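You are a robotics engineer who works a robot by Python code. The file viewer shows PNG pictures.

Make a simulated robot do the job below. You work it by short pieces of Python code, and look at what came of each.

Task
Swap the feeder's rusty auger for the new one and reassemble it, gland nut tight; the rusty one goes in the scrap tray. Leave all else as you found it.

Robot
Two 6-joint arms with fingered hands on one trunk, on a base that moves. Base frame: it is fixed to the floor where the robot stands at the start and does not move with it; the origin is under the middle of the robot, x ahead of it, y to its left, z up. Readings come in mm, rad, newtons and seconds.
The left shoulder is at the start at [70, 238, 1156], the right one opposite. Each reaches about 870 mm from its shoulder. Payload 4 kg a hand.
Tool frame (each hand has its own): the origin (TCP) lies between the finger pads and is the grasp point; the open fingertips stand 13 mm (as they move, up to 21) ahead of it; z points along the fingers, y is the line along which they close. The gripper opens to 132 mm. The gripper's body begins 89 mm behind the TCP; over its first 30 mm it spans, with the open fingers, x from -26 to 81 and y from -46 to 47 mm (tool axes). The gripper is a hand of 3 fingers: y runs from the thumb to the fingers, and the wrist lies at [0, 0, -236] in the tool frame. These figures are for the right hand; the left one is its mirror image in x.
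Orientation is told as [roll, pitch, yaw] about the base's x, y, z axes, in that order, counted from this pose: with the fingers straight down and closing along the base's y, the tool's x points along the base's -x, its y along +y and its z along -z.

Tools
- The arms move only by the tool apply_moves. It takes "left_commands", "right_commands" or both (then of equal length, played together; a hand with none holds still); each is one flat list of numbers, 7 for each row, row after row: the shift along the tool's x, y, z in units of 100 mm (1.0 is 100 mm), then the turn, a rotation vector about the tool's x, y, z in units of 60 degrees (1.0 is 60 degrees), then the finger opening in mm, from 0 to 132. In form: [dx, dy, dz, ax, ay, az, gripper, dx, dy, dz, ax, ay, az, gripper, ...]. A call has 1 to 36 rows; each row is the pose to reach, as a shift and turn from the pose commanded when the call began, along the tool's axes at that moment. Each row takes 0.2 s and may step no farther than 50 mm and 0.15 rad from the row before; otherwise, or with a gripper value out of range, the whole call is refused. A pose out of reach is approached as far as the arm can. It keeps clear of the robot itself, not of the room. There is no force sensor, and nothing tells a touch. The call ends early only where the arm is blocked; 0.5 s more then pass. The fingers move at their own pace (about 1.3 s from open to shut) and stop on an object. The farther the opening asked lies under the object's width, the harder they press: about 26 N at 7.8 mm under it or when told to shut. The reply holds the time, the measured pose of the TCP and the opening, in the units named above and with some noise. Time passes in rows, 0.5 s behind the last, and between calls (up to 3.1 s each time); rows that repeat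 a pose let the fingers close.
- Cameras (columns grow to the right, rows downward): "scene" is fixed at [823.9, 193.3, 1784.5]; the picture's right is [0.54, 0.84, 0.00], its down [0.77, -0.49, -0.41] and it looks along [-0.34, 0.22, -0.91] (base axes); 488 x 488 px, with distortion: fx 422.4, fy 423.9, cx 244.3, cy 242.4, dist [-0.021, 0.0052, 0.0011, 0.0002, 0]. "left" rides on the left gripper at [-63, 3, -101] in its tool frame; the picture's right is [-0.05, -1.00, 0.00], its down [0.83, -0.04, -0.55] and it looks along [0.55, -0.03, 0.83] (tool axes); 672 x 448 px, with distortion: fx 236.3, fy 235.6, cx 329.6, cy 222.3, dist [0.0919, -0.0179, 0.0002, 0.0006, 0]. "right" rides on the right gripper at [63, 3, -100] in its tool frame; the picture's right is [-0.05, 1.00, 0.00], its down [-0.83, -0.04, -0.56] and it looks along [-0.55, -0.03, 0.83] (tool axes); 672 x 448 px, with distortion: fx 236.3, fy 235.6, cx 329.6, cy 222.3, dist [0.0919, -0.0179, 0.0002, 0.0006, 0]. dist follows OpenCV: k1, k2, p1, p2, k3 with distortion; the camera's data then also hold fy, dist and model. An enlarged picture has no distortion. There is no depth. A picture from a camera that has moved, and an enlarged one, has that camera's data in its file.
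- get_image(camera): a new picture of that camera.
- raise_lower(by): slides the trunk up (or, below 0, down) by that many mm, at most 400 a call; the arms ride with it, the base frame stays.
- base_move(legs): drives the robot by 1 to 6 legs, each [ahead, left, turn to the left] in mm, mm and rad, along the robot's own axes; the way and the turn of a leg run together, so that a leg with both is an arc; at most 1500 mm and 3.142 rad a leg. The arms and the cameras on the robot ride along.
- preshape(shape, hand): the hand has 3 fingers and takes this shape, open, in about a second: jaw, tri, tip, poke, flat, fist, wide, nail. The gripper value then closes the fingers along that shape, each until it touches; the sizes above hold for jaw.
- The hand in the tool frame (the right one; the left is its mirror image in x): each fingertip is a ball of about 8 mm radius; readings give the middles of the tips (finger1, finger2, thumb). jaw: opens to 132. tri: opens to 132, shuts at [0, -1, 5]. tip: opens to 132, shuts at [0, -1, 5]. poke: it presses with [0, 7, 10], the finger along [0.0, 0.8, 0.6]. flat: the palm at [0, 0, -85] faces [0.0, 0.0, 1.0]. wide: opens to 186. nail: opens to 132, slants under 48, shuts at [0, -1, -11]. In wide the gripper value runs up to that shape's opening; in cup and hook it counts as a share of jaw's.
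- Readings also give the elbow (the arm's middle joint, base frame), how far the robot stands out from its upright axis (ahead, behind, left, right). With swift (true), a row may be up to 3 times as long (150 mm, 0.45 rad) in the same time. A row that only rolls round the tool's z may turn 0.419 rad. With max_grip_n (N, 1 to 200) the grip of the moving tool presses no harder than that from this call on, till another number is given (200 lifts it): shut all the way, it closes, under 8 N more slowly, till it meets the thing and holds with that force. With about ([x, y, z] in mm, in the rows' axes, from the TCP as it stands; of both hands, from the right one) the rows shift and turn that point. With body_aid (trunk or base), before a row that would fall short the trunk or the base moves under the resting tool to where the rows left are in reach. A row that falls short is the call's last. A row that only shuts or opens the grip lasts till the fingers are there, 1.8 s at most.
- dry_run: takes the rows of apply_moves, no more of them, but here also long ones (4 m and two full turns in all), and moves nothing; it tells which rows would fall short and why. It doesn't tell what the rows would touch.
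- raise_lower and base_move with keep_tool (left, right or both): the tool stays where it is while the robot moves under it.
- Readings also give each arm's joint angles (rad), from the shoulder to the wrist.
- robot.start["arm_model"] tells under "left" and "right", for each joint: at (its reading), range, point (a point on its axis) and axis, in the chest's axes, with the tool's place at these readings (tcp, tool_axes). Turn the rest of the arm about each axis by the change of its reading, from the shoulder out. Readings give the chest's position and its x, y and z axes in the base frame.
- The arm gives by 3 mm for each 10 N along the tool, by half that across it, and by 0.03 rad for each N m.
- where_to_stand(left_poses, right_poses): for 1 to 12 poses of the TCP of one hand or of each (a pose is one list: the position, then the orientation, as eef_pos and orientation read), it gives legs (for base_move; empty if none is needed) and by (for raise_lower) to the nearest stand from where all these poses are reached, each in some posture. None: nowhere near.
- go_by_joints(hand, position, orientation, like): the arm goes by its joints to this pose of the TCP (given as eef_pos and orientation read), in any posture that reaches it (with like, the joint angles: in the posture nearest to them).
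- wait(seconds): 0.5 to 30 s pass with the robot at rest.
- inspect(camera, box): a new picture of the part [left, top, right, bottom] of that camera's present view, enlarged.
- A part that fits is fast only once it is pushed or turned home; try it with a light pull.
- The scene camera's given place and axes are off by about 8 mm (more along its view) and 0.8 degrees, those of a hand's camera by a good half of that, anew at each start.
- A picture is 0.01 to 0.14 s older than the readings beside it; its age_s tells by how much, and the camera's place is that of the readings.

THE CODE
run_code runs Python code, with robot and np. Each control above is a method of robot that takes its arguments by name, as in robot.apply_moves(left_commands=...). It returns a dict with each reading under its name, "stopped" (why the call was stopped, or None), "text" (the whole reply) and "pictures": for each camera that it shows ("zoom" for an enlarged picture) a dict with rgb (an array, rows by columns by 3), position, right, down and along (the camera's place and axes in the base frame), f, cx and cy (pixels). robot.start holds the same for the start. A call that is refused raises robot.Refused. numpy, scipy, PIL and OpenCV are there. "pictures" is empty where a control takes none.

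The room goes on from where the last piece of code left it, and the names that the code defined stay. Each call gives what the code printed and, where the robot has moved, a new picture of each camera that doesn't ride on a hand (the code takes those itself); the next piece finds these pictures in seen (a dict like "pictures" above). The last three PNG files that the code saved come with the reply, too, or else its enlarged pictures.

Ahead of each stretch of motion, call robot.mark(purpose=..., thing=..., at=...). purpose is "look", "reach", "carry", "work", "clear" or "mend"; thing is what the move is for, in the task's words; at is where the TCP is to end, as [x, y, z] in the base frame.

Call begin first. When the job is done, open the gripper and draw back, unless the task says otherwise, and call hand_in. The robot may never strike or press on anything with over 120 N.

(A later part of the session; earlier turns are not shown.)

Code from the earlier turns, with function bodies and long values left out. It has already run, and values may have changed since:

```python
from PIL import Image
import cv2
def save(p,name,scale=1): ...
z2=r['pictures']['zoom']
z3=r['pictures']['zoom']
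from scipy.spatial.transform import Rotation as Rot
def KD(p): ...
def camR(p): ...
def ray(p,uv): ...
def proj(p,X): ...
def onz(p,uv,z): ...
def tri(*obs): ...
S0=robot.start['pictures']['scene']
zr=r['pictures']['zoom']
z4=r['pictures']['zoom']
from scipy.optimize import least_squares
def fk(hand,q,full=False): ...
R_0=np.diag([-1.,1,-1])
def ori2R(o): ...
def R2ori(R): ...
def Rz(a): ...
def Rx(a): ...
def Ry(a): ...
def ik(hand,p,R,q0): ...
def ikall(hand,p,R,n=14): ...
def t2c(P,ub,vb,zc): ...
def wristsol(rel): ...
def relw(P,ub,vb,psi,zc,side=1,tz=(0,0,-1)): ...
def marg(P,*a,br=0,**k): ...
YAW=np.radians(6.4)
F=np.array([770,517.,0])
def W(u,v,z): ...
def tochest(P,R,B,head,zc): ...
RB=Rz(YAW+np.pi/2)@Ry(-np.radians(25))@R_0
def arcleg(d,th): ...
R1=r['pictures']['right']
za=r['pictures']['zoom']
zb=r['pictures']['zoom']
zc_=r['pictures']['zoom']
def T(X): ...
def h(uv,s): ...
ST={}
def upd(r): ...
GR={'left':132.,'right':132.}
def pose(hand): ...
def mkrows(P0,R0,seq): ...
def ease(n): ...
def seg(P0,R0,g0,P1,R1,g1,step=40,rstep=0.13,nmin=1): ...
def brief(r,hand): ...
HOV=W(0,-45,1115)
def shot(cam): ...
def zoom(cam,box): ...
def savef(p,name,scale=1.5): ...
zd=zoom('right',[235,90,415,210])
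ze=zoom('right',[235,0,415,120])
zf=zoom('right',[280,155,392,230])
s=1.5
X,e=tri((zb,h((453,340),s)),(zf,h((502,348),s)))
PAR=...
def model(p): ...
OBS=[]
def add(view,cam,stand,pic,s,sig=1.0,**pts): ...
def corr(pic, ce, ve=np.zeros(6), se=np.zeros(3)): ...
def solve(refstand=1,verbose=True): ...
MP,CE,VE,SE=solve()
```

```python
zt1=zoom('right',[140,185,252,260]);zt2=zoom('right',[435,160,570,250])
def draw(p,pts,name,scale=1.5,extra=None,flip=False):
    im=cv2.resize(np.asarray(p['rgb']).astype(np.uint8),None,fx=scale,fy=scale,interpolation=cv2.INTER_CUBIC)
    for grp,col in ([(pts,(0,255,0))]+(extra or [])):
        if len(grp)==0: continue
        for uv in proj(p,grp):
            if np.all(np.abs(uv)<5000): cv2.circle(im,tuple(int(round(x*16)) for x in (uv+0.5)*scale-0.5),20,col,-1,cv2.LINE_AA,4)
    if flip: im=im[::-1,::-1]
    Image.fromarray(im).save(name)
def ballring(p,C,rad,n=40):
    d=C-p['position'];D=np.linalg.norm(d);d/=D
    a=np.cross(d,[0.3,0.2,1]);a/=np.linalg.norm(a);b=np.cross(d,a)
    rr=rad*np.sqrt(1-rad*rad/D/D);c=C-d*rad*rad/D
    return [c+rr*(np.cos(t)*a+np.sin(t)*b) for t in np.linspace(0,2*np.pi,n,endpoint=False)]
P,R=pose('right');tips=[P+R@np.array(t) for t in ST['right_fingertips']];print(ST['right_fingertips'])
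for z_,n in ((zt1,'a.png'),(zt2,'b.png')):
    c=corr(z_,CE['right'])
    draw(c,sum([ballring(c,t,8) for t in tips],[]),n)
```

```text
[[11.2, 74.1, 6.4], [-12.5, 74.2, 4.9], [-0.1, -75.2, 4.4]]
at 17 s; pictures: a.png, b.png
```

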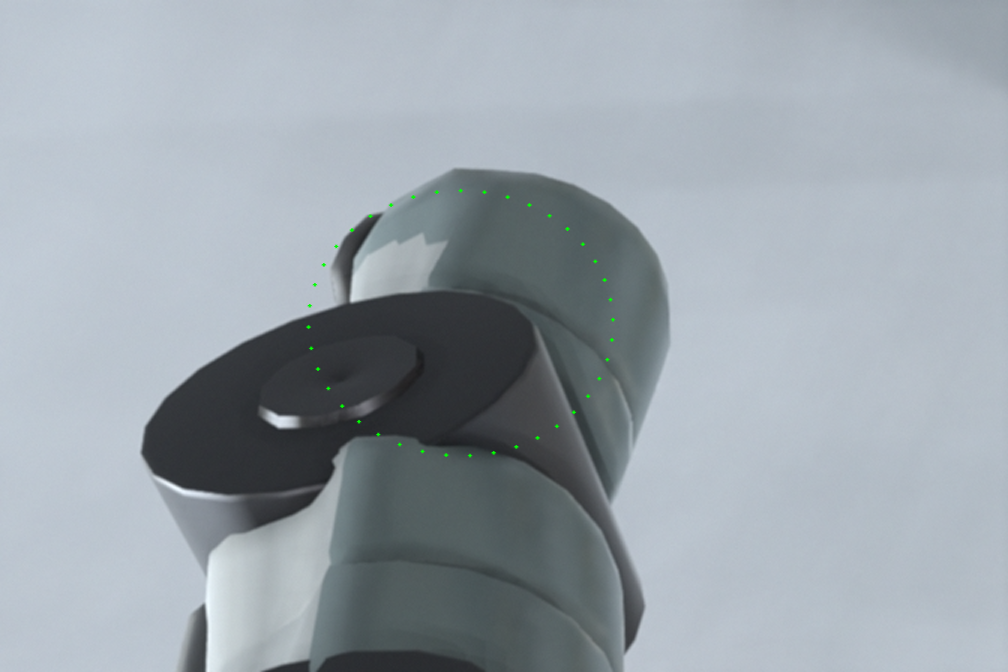

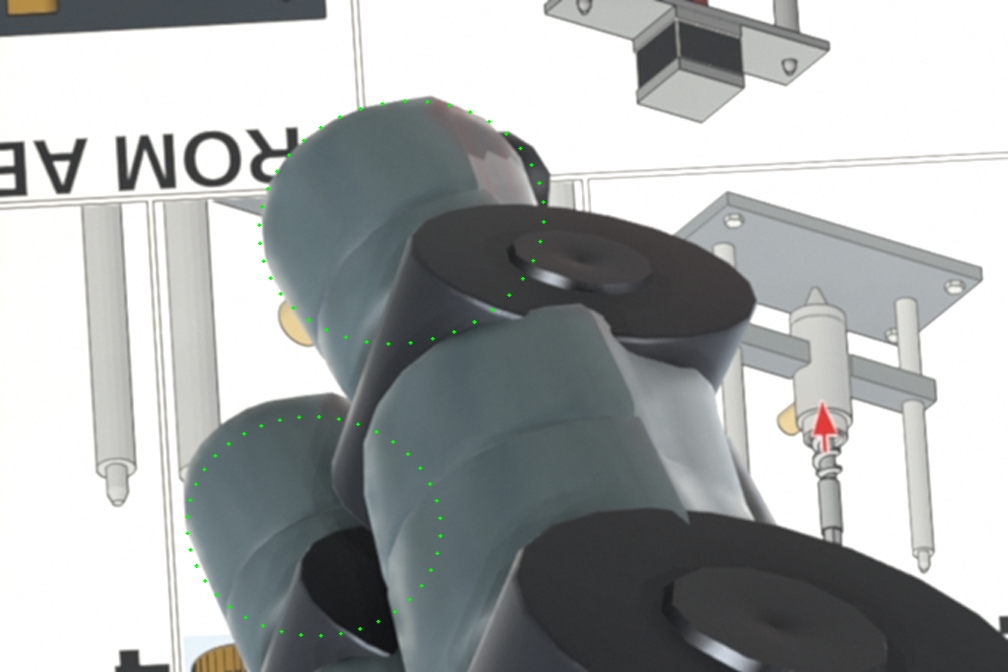

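```python
def onplane(p,uv,X0,n):
    o,d=ray(p,uv);return o+d*((X0-o)@n)/(d@n)
YF=YAW+MP['yaw'];UF=Rz(YF)@[1,0,0];VF=Rz(YF)@[0,1,0];C0=W(MP['cu'],MP['cv'],0)
c=corr(zd,CE['right'],VE['R2'])
print('motor top back edge',T(onplane(c,h((505,543),1.5),C0+20*VF,VF)),'front',T(onplane(c,h((490,385),1.5),C0-18*VF,VF)), 'cap lower',T(onplane(c,h((490,354),1.5),C0-20.6*VF,VF)))
print('motor sides',T(onplane(c,h((364,385),1.5),C0-18*VF,VF)),T(onplane(c,h((622,375),1.5),C0-18*VF,VF)))
for n,a,b in [('nut',(406,75),(591,75)),('coup',(437,170),(560,165)),('shaft',(464,100),(532,98))]:
    A=T(onplane(c,h(a,1.5),C0,VF));Bq=T(onplane(c,h(b,1.5),C0,VF));print(n,A,Bq,Bq[0]-A[0])
def move(hand,seq,base=None,**kw):
    P0,R0=base if base is not None else CMD.get(hand,None) or pose(hand)
    r=upd(robot.apply_moves(**{hand+'_commands':mkrows(P0,R0,seq)},**kw))
    CMD[hand]=(seq[-1][0].copy(),seq[-1][1].copy());GR[hand]=seq[-1][2]
    brief(r,hand);Pm,Rm=pose(hand);print('  err',Pm-seq[-1][0],np.degrees(Rot.from_matrix(Rm@seq[-1][1].T).as_rotvec()),'tips',ST[hand+'_fingertips'])
    return r
CMD={'right':(HOV.copy(),RB.copy())}
RB=Rz(YF+np.pi/2)@Ry(-np.radians(25))@R_0
GB=C0+[0,0,MP['zpl']+27]-RB[:,2]*0
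PRE=GB-RB[:,2]*35
robot.mark(purpose='reach',thing='motor bridge of the feeder',at=list(GB))
r=move('right',seg(*CMD['right'],100,PRE,RB,64,step=25))
R3=shot('right');save(R3,'a.png',1.5)
```

```text
motor top back edge [   6.83   38.93 1022.17] front [   7.07    0.93 1021.71] cap lower [   6.9    -1.67 1017.56]
motor sides [  27.19    1.08 1020.41] [ -13.85    0.78 1020.83]
nut [ 26.51  19.07 907.88] [-13.09  18.79 911.48] -39.605939877824866
coup [ 19.08  19.02 941.04] [ -5.72  18.84 941.46] -24.807792435309576
shaft [ 13.89  18.98 917.95] [ -0.44  18.88 918.52] -14.330583641928806
t 18.9 stopped None | right T [   6.88    4.86 1038.2 ] ori [  0.17 -24.58  96.49] gap 69.5 q [-0.049, 0.009, 0.0, 2.018, -0.094, -1.55, -1.335] zc 1481.2
   right joints allow a turn about the tool's z of [4.363, -1.571]
  err [-0.08  0.72 -1.27] [-0.44  0.11 -0.25] tips [[12.3, 41.5, 4.9], [-12.2, 40.7, 4.9], [-0.6, -44.8, 4.2]]
at 19 s; pictures: scene, a.png
```

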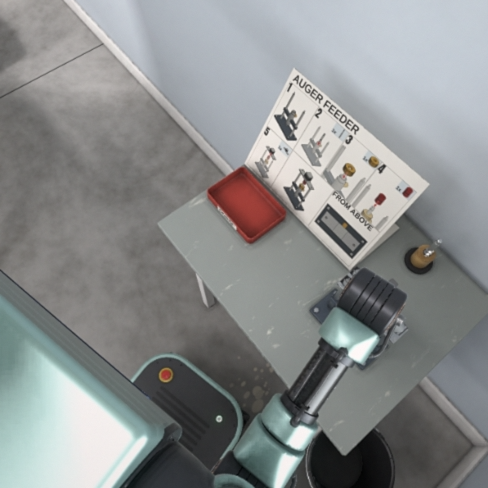

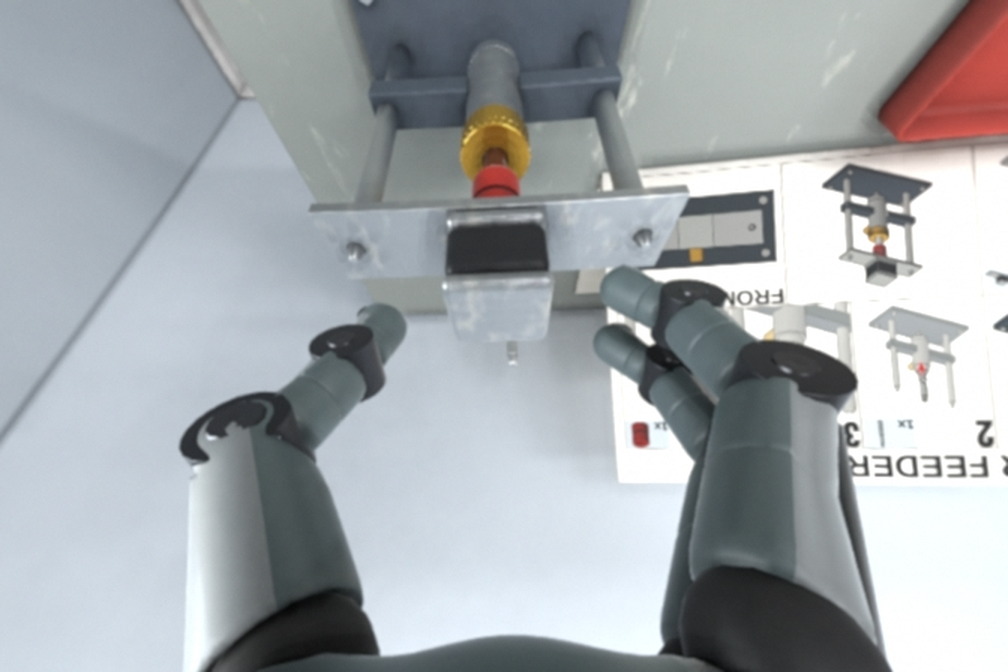

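```python
zg=zoom('right',[195,95,475,282]);save(zg,'a.png',1.5)
zh=zoom('right',[215,0,445,153]);save(zh,'b.png',1.5)
def intool(pic,uv,xt,hand='right',ce=None):
    P,R=pose(hand);X=onplane(corr(pic,ce if ce is not None else CE[hand]),uv,P+R[:,0]*xt,R[:,0]);return R.T@(X-P)
for n,uv,xt in [('f1 PIP',(802,368),22),('f1 PIP outer',(857,385),21),('f1 DIP',(693,291),21),('th PIP',(240,419),10),('th PIP outer',(180,447),9),('th DIP',(342,338),9)]:
    print(n,intool(R3,h(uv,1.5),xt))
```

```text
f1 PIP [ 22.    55.09 -49.2 ]
f1 PIP outer [ 21.    61.59 -52.77]
f1 DIP [ 21.    51.45 -15.83]
th PIP [ 10.   -56.57 -46.87]
th PIP outer [  9.   -64.98 -52.84]
th DIP [  9.   -47.06 -14.83]
at 19 s; pictures: a.png, b.png
```

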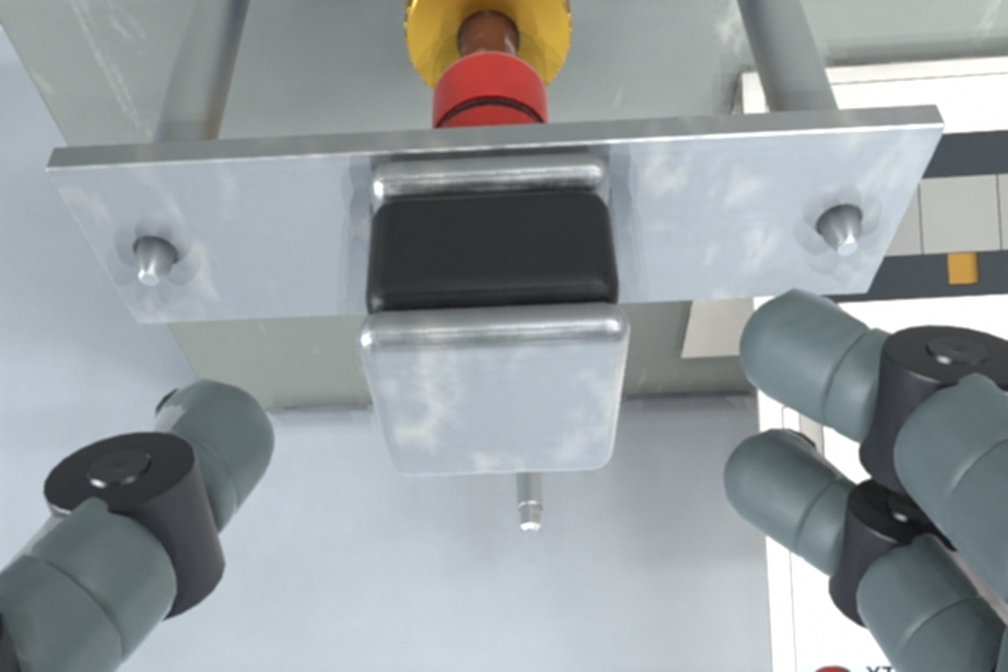

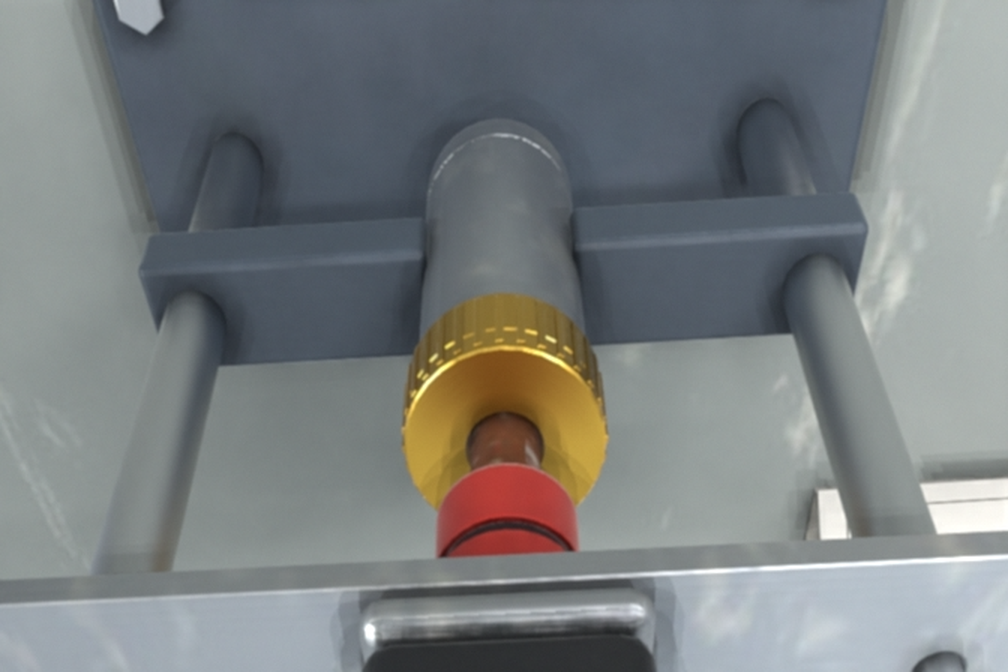

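```python
add('R3','right',1,zg,1.5,pinL=(848,247),pinR=(149,279),plFR=(46,167),plBR=(136,323),plBL=(868,292),plFL=(944,124),puFL=(936,105),puFR=(52,149))
add('R3','right',1,zg,1.5,2,newtop=(531,526))
MP,CE,VE,SE=solve()
P,R=pose('right');tips=[P+R@np.array(t) for t in ST['right_fingertips']]
c=corr(zg,CE['right'])
draw(c,sum([ballring(c,t,8.5) for t in tips],[]),'a.png',extra=[(list(model(MP).values()),(255,0,0))])
```

```text
cu=7.798(2.61) cv=18.750(2.11) yaw=0.006(0.00) zb=792.684(2.89) bx=80.100(0.28) by=33.160(0.24) px=65.930(0.21) zpin=988.553(2.68) zpl=981.171(2.68) hl=77.819(0.23) hw=20.633(0.11) th=5.166(0.26) nu=-2.978(3.16) nv=283.814(2.18) nz=910.955(3.04) sz=836.369(3.17)
right [-2.27 -2.79 -6.87] [ 0.12 -0.11 -0.48] sd [2.48 2.1  2.77] [0.1  0.17 0.16]
scene [  1.55  -5.46 -11.36] [-0.15  0.51 -0.39] sd [3.12 2.95 3.85] [0.13 0.17 0.23]
stand 0 [-0.58 -3.51] 0.15702526779078538
view R0 [-0.01 -0.03 -0.05] [-0.02 -0.01  0.  ]
view R1 [0.39 0.22 0.19] [ 0.01 -0.04 -0.02]
view R2 [-0.04  0.22 -0.35] [-0.    0.01  0.02]
view R3 [-0.33 -0.45  0.15] [-0.01  0.01  0.03]
view S [-0.  0.  0.] [ 0. -0.  0.]
rms 0.5710366945214929 []
at 19 s; pictures: a.png
```

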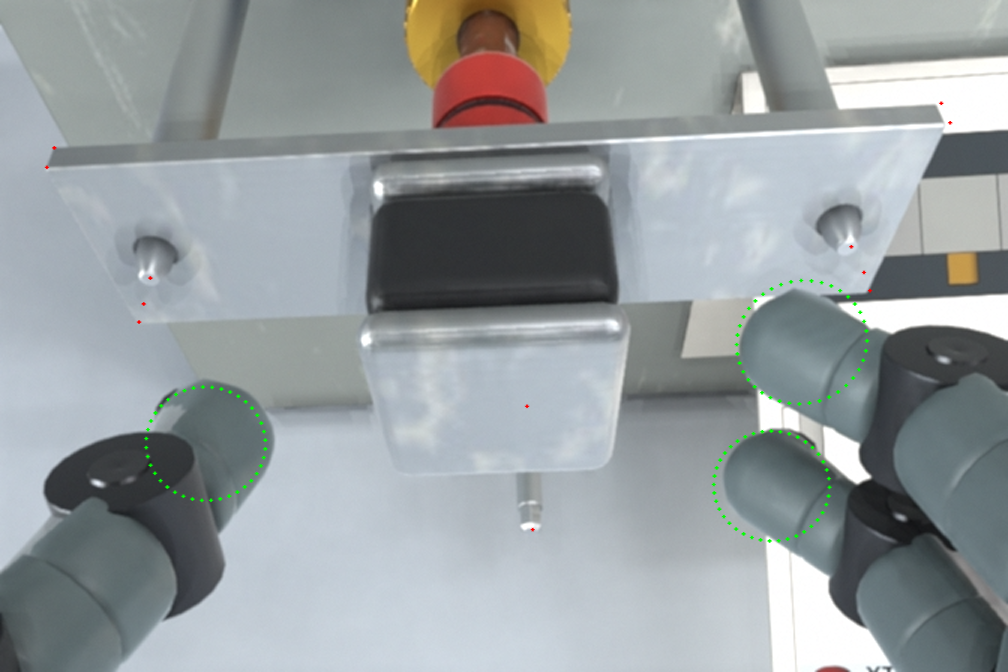

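```python
YF=YAW+MP['yaw'];UF=Rz(YF)@[1,0,0];VF=Rz(YF)@[0,1,0];C0=W(MP['cu'],MP['cv'],0)
RB=Rz(YF+np.pi/2)@Ry(-np.radians(25.4))@R_0
GB=C0+[0,0,1004]-RB[:,2]*5
robot.mark(purpose='reach',thing='motor bridge of the feeder',at=list(GB))
sq=seg(*CMD['right'],64,GB,RB,54,step=15)
sq+=[(GB,RB,54),(GB,RB,0),(GB,RB,0)]
r=move('right',sq)
R4=shot('right');save(R4,'a.png',1.5)
zi=zoom('right',[160,95,520,335]);save(zi,'b.png',1.5)
zj=zoom('right',[215,0,445,153])
P4=pose('right')
```

```text
t 21.3 stopped None | right T [   8.95   17.91 1006.5 ] ori [  0.23 -25.21  96.6 ] gap 35.1 q [-0.045, 0.021, 0.0, 1.908, -0.086, -1.435, -1.321] zc 1480.1
   right joints allow a turn about the tool's z of [4.189, -1.571]
  err [ 0.99  1.43 -2.02] [-0.21  0.18 -0.07] tips [[11.7, 24.8, 4.9], [-11.7, 25.1, 5.1], [-0.1, -26.2, 4.1]]
at 21 s; pictures: scene, a.png, b.png
```

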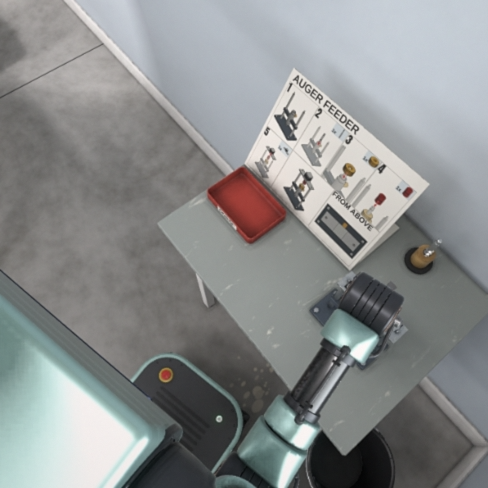

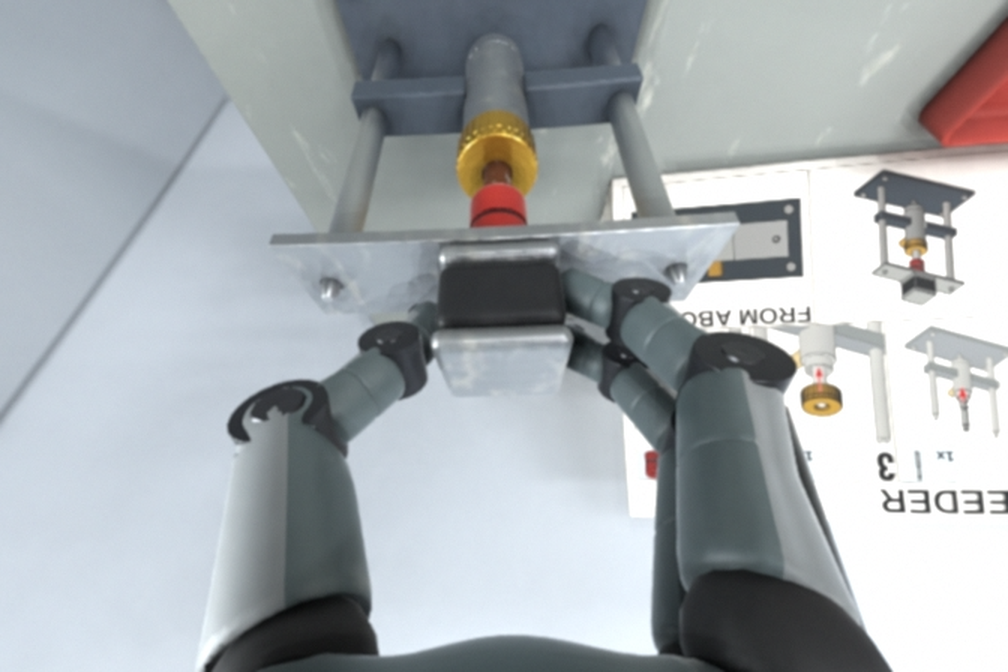

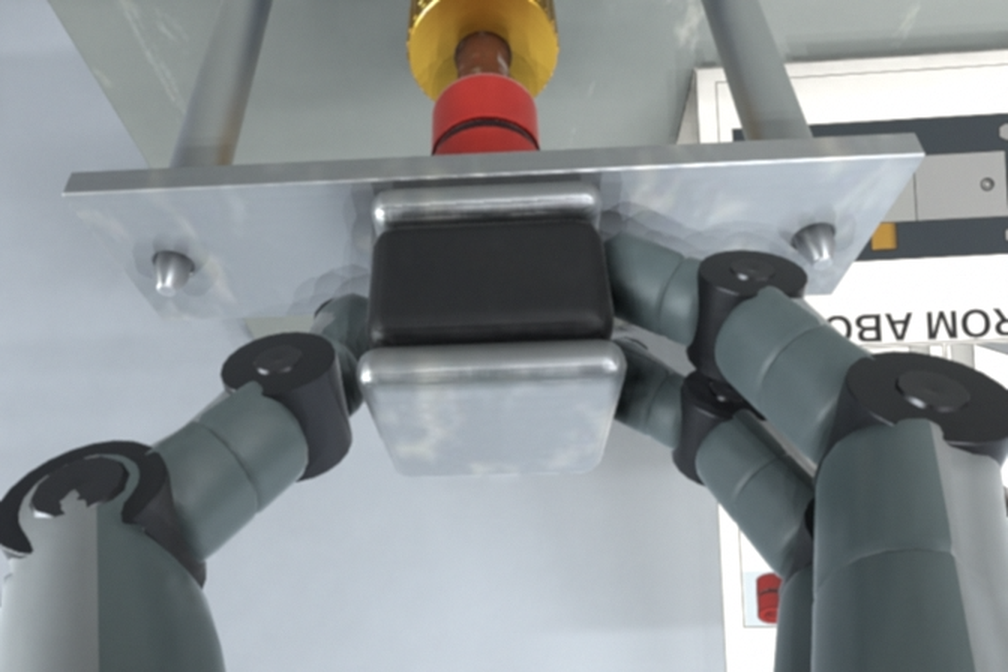

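```python
for n,uv,xt in [('f1 PIP',(739,354),22),('f1 PIP outer',(795,372),21),('f1 DIP',(637,289),21),('th PIP',(279,403),10),('th PIP outer',(229,428),9),('th DIP',(388,335),9)]:
    print(n,intool(R4,h(uv,1.5),xt))
robot.mark(purpose='carry',thing='motor bridge, off its pins',at=list(GB+[0,0,60]))
sq=[(GB+[0,0,d],RB,0) for d in (2,5,9,14,20,27,35,44,53,60)]
r=move('right',sq)
R5=shot('right');save(R5,'a.png',1.5)
zk=zoom('right',[160,95,520,335]);save(zk,'b.png',1.5)
zl=zoom('right',[215,20,445,173]);save(zl,'c.png',1.5)
P5=pose('right')
```

```text
f1 PIP [ 22.    47.79 -45.93]
f1 PIP outer [ 21.    55.13 -50.42]
f1 DIP [ 21.    38.9  -14.33]
th PIP [ 10.   -50.08 -43.59]
th PIP outer [  9.   -57.71 -49.54]
th DIP [  9.   -33.05 -15.05]
t 23.8 stopped None | right T [   7.1    17.52 1067.4 ] ori [  0.23 -25.1   96.49] gap 34.9 q [0.01, 0.017, 0.0, 2.049, -0.087, -1.632, -1.34] zc 1479.3
   right joints allow a turn about the tool's z of [4.363, -1.571]
  err [-0.81  0.83 -1.12] [-0.33  0.17 -0.18] tips [[12.8, 24.8, 5.9], [-11.7, 25.1, 5.1], [-0.1, -26.2, 4.1]]
at 24 s; pictures: scene, a.png, b.png, c.png
```

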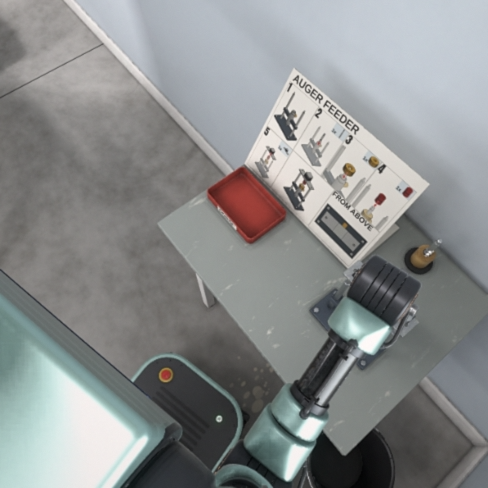

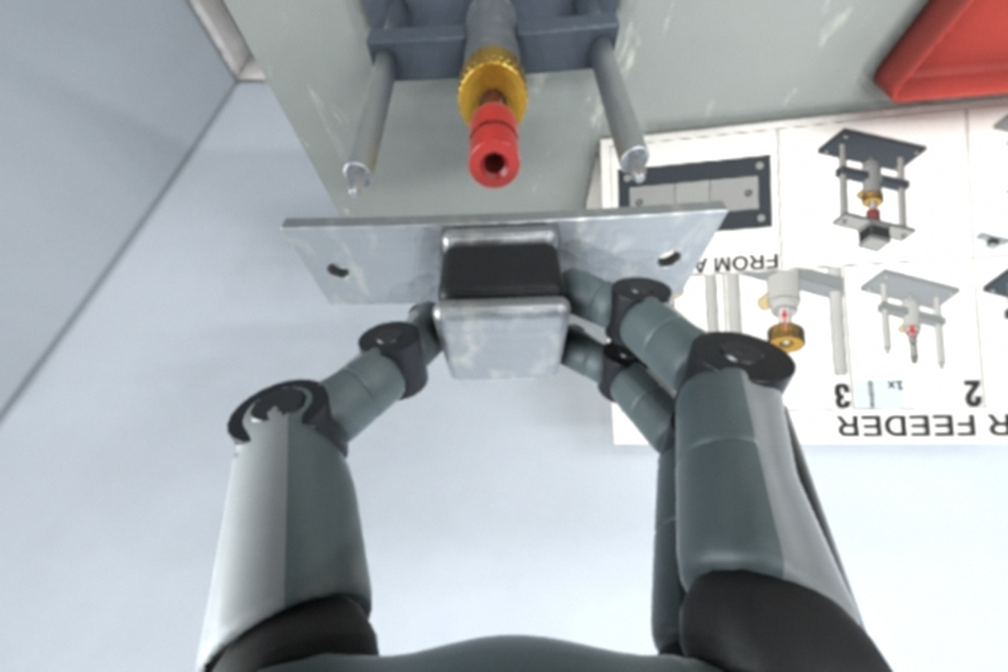

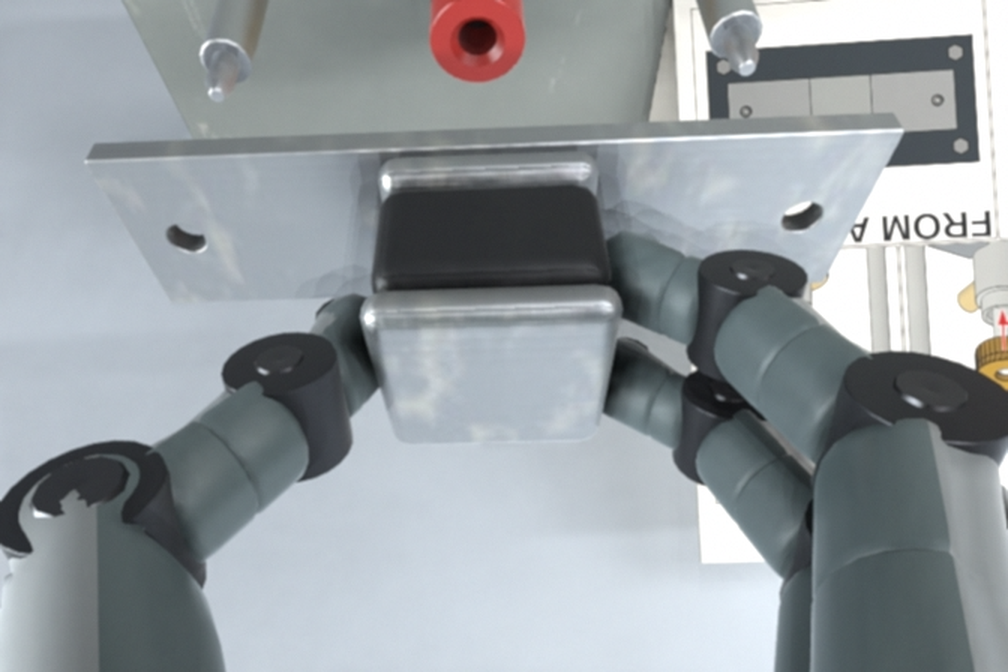

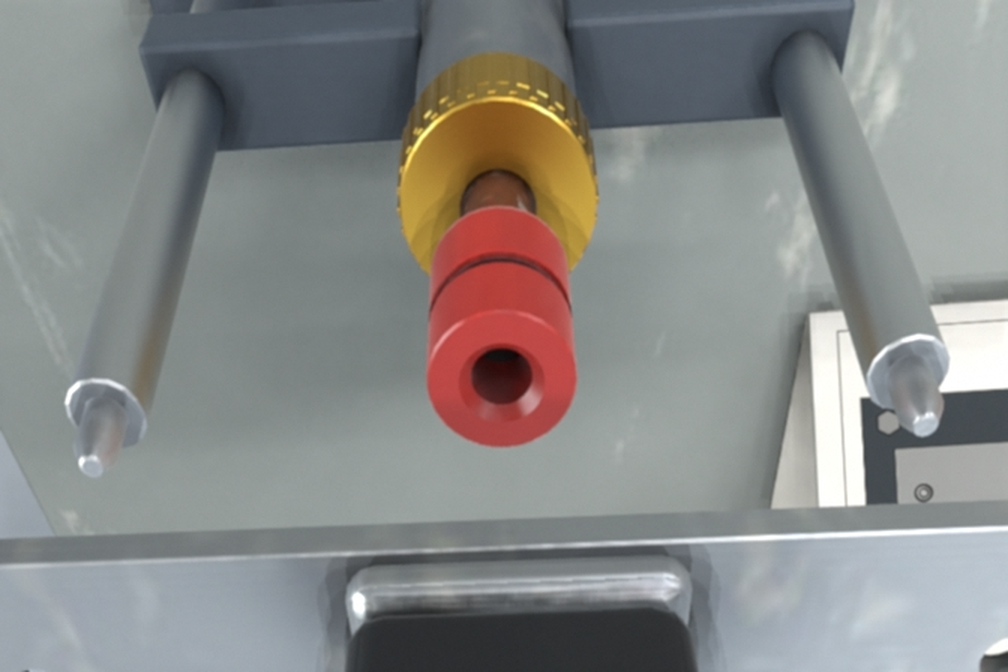

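```python
def px(uv,s): return (uv[0]/s-(0.5-0.5/s),uv[1]/s-(0.5-0.5/s))
def fitpose(obs,R0,t0):
    # obs: list of (pic,localXYZ,uv)
    def f(x):
        R=Rot.from_rotvec(x[3:]).as_matrix()@R0
        return np.concatenate([proj(p,t0+x[:3]+R@np.array(X,float))[0]-uv for p,X,uv in obs])
    so=least_squares(f,np.zeros(6),x_scale=[1,1,1,.01,.01,.01]);return t0+so.x[:3],Rot.from_rotvec(so.x[3:]).as_matrix()@R0,so.fun.std()
hl,hw,th,pxx=MP['hl'],MP['hw'],MP['th'],MP['px']
BR=dict(plFR=(hl,-hw,0),plFL=(-hl,-hw,0),plBR=(hl,hw,0),plBL=(-hl,hw,0),puFR=(hl,-hw,-th),puFL=(-hl,-hw,-th),hR=(pxx,0,0),hL=(-pxx,0,0))
def bridgepose(pic,s,PR,**pts):
    c=corr(pic,CE['right']);P,R=PR
    t,Q,e=fitpose([(c,BR[n],px(uv,s)) for n,uv in pts.items()],R@RB.T@Rz(YF),P+R@RB.T@np.array([0,2,-27.]))
    Qh=RB@R.T@Q
    print('world',T(t),np.degrees(Rot.from_matrix(Rz(YF).T@Q).as_rotvec()),'in hand (feeder axes)',Rz(YF).T@RB@R.T@(t-P),np.degrees(Rot.from_matrix(Rz(YF).T@Qh).as_rotvec()),'rms',round(e,2))
    return t,Q
b4=bridgepose(zi,1.5,P4,plFR=(62,194),plFL=(925,154),puFR=(71,173),puFL=(915,134),plBR=(163,321),plBL=(832,293))
b5=bridgepose(zk,1.5,P5,plFR=(85,161),plFL=(903,131),puFR=(94,144),puFL=(895,114),plBR=(171,301),hR=(187,238),hL=(802,216))
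c=corr(zl,CE['right'])
for n,a,b in [('nut top',(397,195),(599,190)),('coup top',(427,378),(577,376))]:
    A=T(onplane(c,px(a,1.5),C0,VF));Bq=T(onplane(c,px(b,1.5),C0,VF));print(n,A,Bq,Bq[0]-A[0])
print('pins',T(onplane(c,px((91,466),1.5),C0,VF)),T(onplane(c,px((926,425),1.5),C0,VF)),'coup',T(onplane(c,px((502,378),1.5),C0,VF)))
```

```text
world [  7.86  20.23 981.05] [ 0.09 -0.08  0.04] in hand (feeder axes) [ -0.99   2.4  -25.45] [ 0.28 -0.29  0.11] rms 0.27
world [   6.12   20.08 1035.05] [ 4.86  0.02 -0.75] in hand (feeder axes) [ -0.85   2.73 -32.34] [ 5.17 -0.18 -0.56] rms 0.36
nut top [ 27.82  18.88 909.76] [-11.85  18.62 912.32] -39.67157651276704
coup top [ 20.62  18.83 969.63] [ -4.47  18.67 971.25] -25.084549660540784
pins [ 74.34  19.17 988.12] [-58.09  18.33 988.49] coup [  8.02  18.75 970.72]
at 24 s; pictures: none, as the robot has not moved
```

```python
r=upd(robot.wait(seconds=0.5));brief(r,'right')
zk2=zoom('right',[160,95,520,335]);save(zk2,'b.png',1.5)
def track(pa,pb,uv,s=1.5,w=14,sr=25):
    A=cv2.cvtColor(np.asarray(pa['rgb']).astype(np.uint8),cv2.COLOR_RGB2GRAY).astype(np.float32);Bm=cv2.cvtColor(np.asarray(pb['rgb']).astype(np.uint8),cv2.COLOR_RGB2GRAY).astype(np.float32)
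    x,y=px(uv,s);t=cv2.getRectSubPix(A,(2*w+1,2*w+1),(x,y));S_=cv2.getRectSubPix(Bm,(2*(w+sr)+1,)*2,(x,y))
    m=cv2.matchTemplate(S_,t,cv2.TM_CCOEFF_NORMED);j,i=np.unravel_index(m.argmax(),m.shape)
    def sub(a,b,c): return 0.5*(a-c)/(a-2*b+c)
    dx=i-sr+(sub(*m[j,i-1:i+2]) if 0<i<2*sr else 0);dy=j-sr+(sub(*m[j-1:j+2,i]) if 0<j<2*sr else 0)
    return np.array([dx,dy]),float(m.max())
for uv in [(187,238),(802,216),(385,180),(590,170),(372,315),(610,305)]: print(uv,track(zk,zk2,uv))
```

```text
t 24.3 stopped None | right T [   7.01   17.63 1067.5 ] ori [  0.23 -25.21  96.6 ] gap 34.9 q [0.01, 0.017, 0.0, 2.049, -0.089, -1.632, -1.34] zc 1479.3
(187, 238) (array([-0.03,  0.01]), 0.9996923804283142)
(802, 216) (array([-0.02, -0.07]), 0.9990154504776001)
(385, 180) (array([-0.01,  0.02]), 0.9987632632255554)
(590, 170) (array([-0.11,  0.08]), 0.9982826709747314)
(372, 315) (array([-0.11,  0.03]), 0.9986027479171753)
(610, 305) (array([-0.11,  0.07]), 0.99903804063797)
at 24 s; pictures: scene, b.png
```

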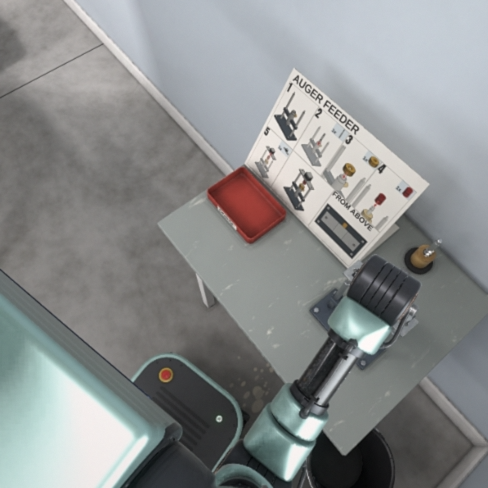

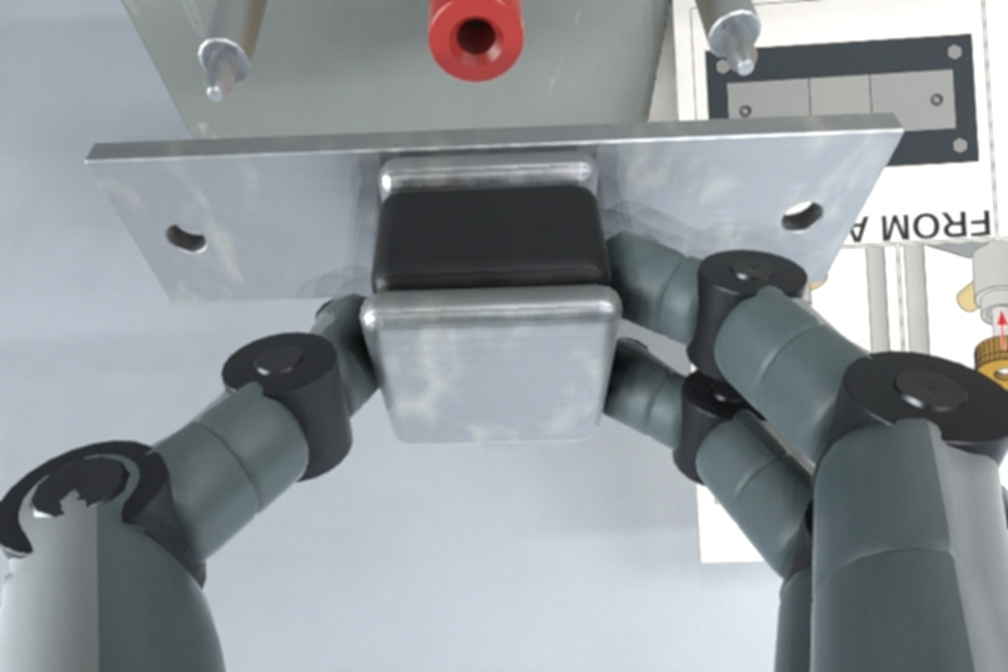

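```python
ZT=781
print('base now T',T([702.9,-21,0]),ST['robot x, y, heading'],ST['chest position'])
cS=corr(z4,CE['scene'])
for uv in [(345,78),(113,235),(400,560),(640,380)]: print('tray',T(onz(cS,px(uv,1.5),ZT+30)))
cR=corr(R1,CE['right'],VE['R1'])
for a,b in [((345,78),(605,174)),((113,235),(630,95)),((400,560),(527,70)),((640,380),(510,155))]:
    X,e=tri((cS,px(a,1.5)),(cR,px(b,1.5)));print('tray tri',T(X),e)
cS0=corr(S0,CE['scene'])
X,e=tri((cR,px((355,269),1.5)),(cS0,px((858,369),2)));print('board top R',T(X),e)
X,e=tri((cR,px((396,142),1.5)),(cS0,px((702,540),2)));print('board foot R',T(X),e)
for uv in [(316,446),(688,910),(800,432),(974,590)]: print('table',T(onz(cS0,px(uv,2),ZT)))
print('wall foot',T(onz(cS0,px((300,175),2),80)))
for ub,vb,psi in [(-125,-525,60),(-120,-500,60),(-120,-490,58),(-115,-500,57)]:
  print(ub,vb,psi)
  for P,zc in [((8,19,905),1480),((8,19,1080),1480),((-3,284,895),1400),((-3,284,895),1360),((-3,284,1030),1360),((8,19,1070),1360),((8,19,930),1360),((-380,25,810),1480),((-130,-90,795),1480)]:
    s=wristsol(relw(P,ub,vb,np.radians(psi),zc)); print('  ',P,zc,np.array(s[0]).round(2) if s else None)
```

```text
base now T [-126.65 -527.17    0.  ] [702.9, -21.0, 1.932] [702.6, -20.4, 1479.3]
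tray [-497.68   92.04  811.  ]
tray [-496.91  -28.91  811.  ]
tray [-312.28  -28.73  811.  ]
tray [-313.92   95.25  811.  ]
tray tri [-497.17   90.91  812.97] [0.58, 0.58]
tray tri [-489.71  -31.49  821.91] [1.59, 1.59]
tray tri [-310.57  -29.65  814.99] [0.45, 0.45]
tray tri [-312.03   94.4   814.54] [0.96, 0.96]
board top R [ -99.17  273.57 1044.64] [0.26, 0.26]
board foot R [-95.06 124.68 788.32] [1.15, 1.15]
table [-513.67 -183.21  781.  ]
table [ 200.16 -181.8   781.  ]
table [-123.2   343.97  781.  ]
table [167.89 352.39 781.  ]
wall foot [-1574.06   330.03    80.  ]
-125 -525 60
   (8, 19, 905) 1480 [ 0.53 -0.08  0.49  1.56  1.48]
   (8, 19, 1080) 1480 [ 0.24 -0.07  0.88  1.99  1.77]
   (-3, 284, 895) 1400 None
   (-3, 284, 895) 1360 None
   (-3, 284, 1030) 1360 [0.23 0.79 0.81 0.84 1.77]
   (8, 19, 1070) 1360 [0.18 0.06 1.17 2.11 1.82]
   (8, 19, 930) 1360 [ 0.27 -0.09  0.8   1.94  1.74]
   (-380, 25, 810) 1480 [ 0.34 -0.81  0.87  1.14  0.57]
   (-130, -90, 795) 1480 [ 0.64 -0.51  0.42  1.57  1.06]
-120 -500 60
   (8, 19, 905) 1480 [ 0.52 -0.14  0.47  1.64  1.49]
   (8, 19, 1080) 1480 [ 0.24 -0.13  0.88  2.08  1.77]
   (-3, 284, 895) 1400 [0.01 0.71 0.67 0.46 1.33]
   (-3, 284, 895) 1360 [0.26 0.61 0.73 0.71 1.49]
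   (-3, 284, 1030) 1360 [0.19 0.63 0.87 1.05 1.82]
   (8, 19, 1070) 1360 [ 0.24 -0.    1.23  2.2   1.77]
   (8, 19, 930) 1360 [ 0.26 -0.15  0.79  2.02  1.74]
   (-380, 25, 810) 1480 [ 0.27 -0.88  0.86  1.21  0.52]
   (-130, -90, 795) 1480 [ 0.59 -0.56  0.38  1.62  1.05]
-120 -490 58
   (8, 19, 905) 1480 [ 0.48 -0.12  0.4   1.64  1.52]
   (8, 19, 1080) 1480 [ 0.12 -0.06  0.72  2.08  1.89]
   (-3, 284, 895) 1400 [0.1  0.69 0.63 0.55 1.37]
   (-3, 284, 895) 1360 [0.32 0.62 0.68 0.77 1.51]
   (-3, 284, 1030) 1360 [0.16 0.65 0.81 1.08 1.85]
   (8, 19, 1070) 1360 [-0.02  0.12  0.95  2.21  2.03]
   (8, 19, 930) 1360 [ 0.17 -0.09  0.66  2.03  1.84]
   (-380, 25, 810) 1480 [ 0.28 -0.87  0.86  1.25  0.54]
   (-130, -90, 795) 1480 [ 0.61 -0.54  0.33  1.62  1.08]
-115 -500 57
   (8, 19, 905) 1480 [ 0.49 -0.09  0.4   1.62  1.52]
   (8, 19, 1080) 1480 [ 0.12 -0.04  0.71  2.05  1.89]
   (-3, 284, 895) 1400 [-0.15  0.85  0.61  0.3   1.27]
   (-3, 284, 895) 1360 [0.2  0.7  0.66 0.65 1.48]
   (-3, 284, 1030) 1360 [0.17 0.71 0.78 1.01 1.84]
   (8, 19, 1070) 1360 [-0.04  0.15  0.92  2.18  2.05]
   (8, 19, 930) 1360 [ 0.17 -0.07  0.65  2.    1.84]
   (-380, 25, 810) 1480 [ 0.32 -0.83  0.86  1.22  0.57]
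   (-130, -90, 795) 1480 [ 0.63 -0.52  0.35  1.61  1.08]
at 24 s; pictures: none, as the robot has not moved
```

```python
BL=W(-120,-490,0);HEAD_L=YAW+np.pi/2-np.radians(61)
def RL(yaw): return Rz(YF+np.pi/2+np.radians(yaw))@R_0
HL=C0+[0,0,1080]
pc,Rc=tochest(HL,RL(180),BL,HEAD_L,1480)
qs=ikall('left',pc,Rc);print(qs)
like=[q for q in qs if q[5]<0 and q[1]<1.57][0]
BRs=np.array([702.5,-21,0]);HR=1.9345
Pn=BRs+[0,0,1480]+Rz(HR)@pc;Rn=Rz(HR)@Rc;print(T(Pn),R2ori(Rn))
robot.mark(purpose='reach',thing='coupling on the auger',at=list(HL))
r=upd(robot.go_by_joints(hand='left',position=[float(x) for x in Pn],orientation=[float(x) for x in R2ori(Rn)],like=[float(x) for x in like]));brief(r,'left');brief(r,'right')
zk3=zoom('right',[160,95,520,335])
for uv in [(187,238),(802,216),(385,180),(590,170),(372,315),(610,305)]: print(uv,track(zk,zk3,uv))
save(shot('left'),'a.png',1.5)
```

```text
[array([-0.85,  2.21,  0.  ,  2.11, -1.66,  0.56, -2.75]), array([-0.18,  0.93,  0.  ,  2.11,  0.92, -1.72, -0.07])]
[-587.33 -275.52 1080.  ] [ 0.    0.   -0.14]
t 31.1 stopped None | left T [-588.32 -273.22 1078.1 ] ori [ 0.   -0.29 -7.85] gap 132.1 q [-0.18, 0.93, 0.0, 2.114, 0.929, -1.719, -0.068] zc 1479.3
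t 31.1 stopped None | right T [   7.4    17.48 1067.6 ] ori [  0.23 -25.21  96.6 ] gap 34.8 q [0.009, 0.021, 0.0, 2.054, -0.086, -1.634, -1.34] zc 1479.3
(187, 238) (array([-0.03, -0.2 ]), 0.996055543422699)
(802, 216) (array([ 0.03, -0.32]), 0.9870986938476562)
(385, 180) (array([-0.46, -0.19]), 0.9875909090042114)
(590, 170) (array([-0.57, -0.03]), 0.9906454086303711)
(372, 315) (array([-0.79,  0.42]), 0.9905844330787659)
(610, 305) (array([-1.02,  0.25]), 0.9904497265815735)
at 31 s; pictures: scene, a.png
```

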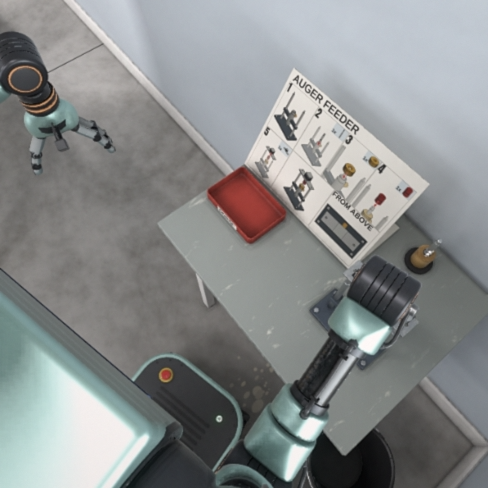

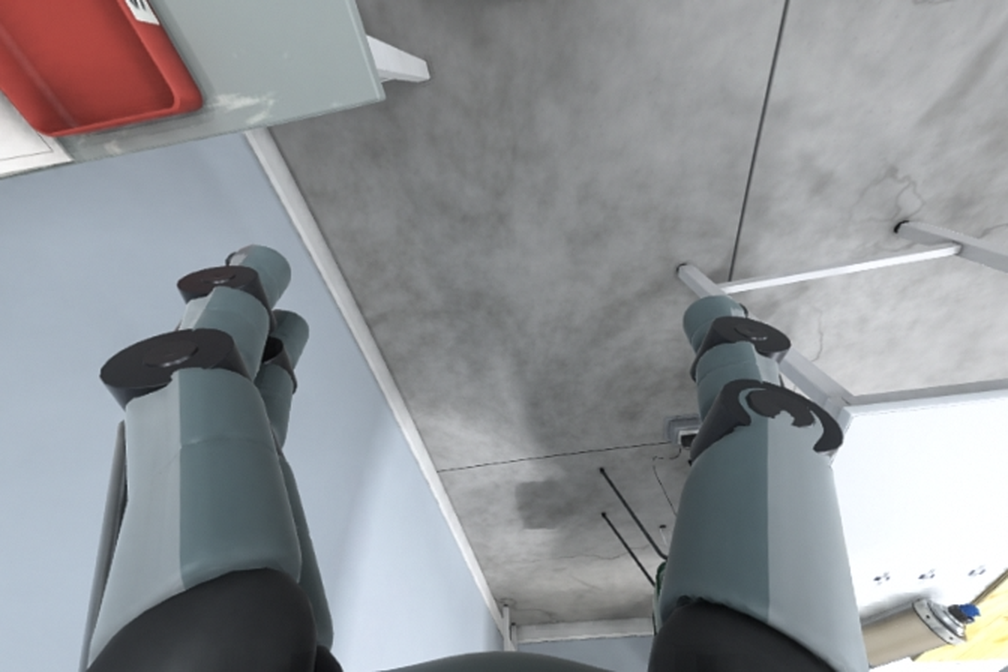

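```python
pts={'plFR':(85,161),'plFL':(903,131),'hR':(187,238),'hL':(802,216),'plBR':(171,301)}
for n,uv in pts.items(): print(n,track(zk,zk3,uv,w=8,sr=6))
for uv in [(400,440),(592,432),(490,290),(490,187),(480,380),(430,400),(300,200),(680,180),(278,360),(750,270),(930,390),(90,485)]: print(uv,track(zk,zk3,uv,w=12,sr=6))
a=np.asarray(zk['rgb']).astype(float);b=np.asarray(zk3['rgb']).astype(float)
Image.fromarray(np.clip(128+4*(b-a),0,255).astype(np.uint8)).resize((1008,672)).save('a.png')
```

```text
plFR (array([-0.29, -0.  ]), 0.9939308762550354)
plFL (array([ 0.52, -0.32]), 0.9876863956451416)
hR (array([ 0.09, -0.2 ]), 0.9927189946174622)
hL (array([-0.18, -0.26]), 0.9924764633178711)
plBR (array([-2.92, -6.  ]), 0.934309720993042)
(400, 440) (array([ 0.15, -0.45]), 0.9833235144615173)
(592, 432) (array([-0.3 , -0.02]), 0.9922417402267456)
(490, 290) (array([6.  , 0.23]), 0.9971669912338257)
(490, 187) (array([-0.  ,  0.07]), 0.9954700469970703)
(480, 380) (array([-1.4,  0.1]), 0.7215233445167542)
(430, 400) (array([-0.54,  0.32]), 0.9913121461868286)
(300, 200) (array([0.31, 0.01]), 0.9422781467437744)
(680, 180) (array([-0.09, -0.18]), 0.981684148311615)
(278, 360) (array([-0.08,  0.06]), 0.9747270345687866)
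(750, 270) (array([-0.1 ,  0.19]), 0.9855368733406067)
(930, 390) (array([ 0.42, -0.02]), 0.9892362356185913)
(90, 485) (array([-0.04,  0.18]), 0.9935610294342041)
at 31 s; pictures: a.png
```

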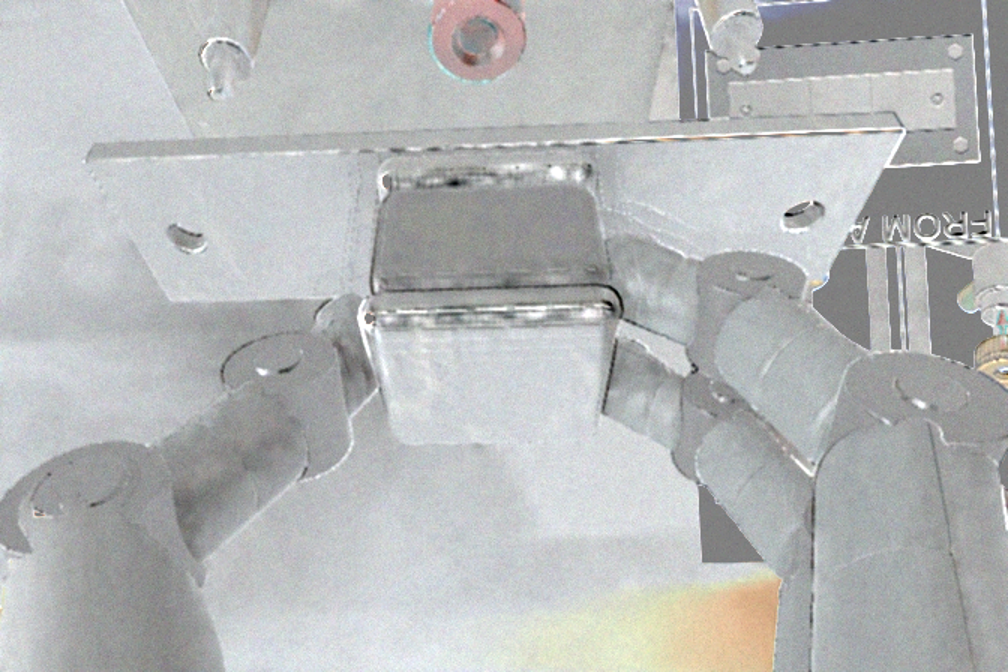

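```python
d=(Rz(HR).T@(BL-BRs))[:2];LEG_RL=arcleg(d,HEAD_L-HR);print(LEG_RL)
robot.mark(purpose='reach',thing='coupling on the auger',at=list(HL))
r=upd(robot.base_move(legs=[LEG_RL]));brief(r,'left');brief(r,'right');print(ST['robot x, y, heading'],BL,HEAD_L)
L2=shot('left');save(L2,'a.png',1.5)
def creep():
    z=zoom('right',[160,95,520,335]);print('bridge',[ (track(zk,z,uv,w=9,sr=12)[0].round(1).tolist()) for uv in [(187,238),(802,216),(385,200),(590,195),(430,400)]],ST['right_finger_gap']);return z
save(creep(),'b.png',1.5)
```

```text
[39.692262394556224, 8.820113869782794, -1.3166534447940075]
t 35.0 stopped None | left T [  11.52   20.14 1077.8 ] ori [ -0.06  -0.17 -83.54] gap 132.1 q [-0.18, 0.927, 0.0, 2.117, 0.923, -1.724, -0.07] zc 1479.9
t 35.0 stopped None | right T [ 443.46 -482.64 1067.5 ] ori [  0.11 -25.1   20.97] gap 33.8 q [0.009, 0.021, 0.0, 2.053, -0.086, -1.634, -1.34] zc 1479.9
[705.8, 16.5, 0.616] [705.37  16.68   0.  ] 0.6178465552059926
bridge [[1.4, -0.1], [-0.2, 0.8], [2.9, -3.0], [-2.7, -2.0], [-0.1, -1.7]] 33.8
at 35 s; pictures: scene, a.png, b.png
```

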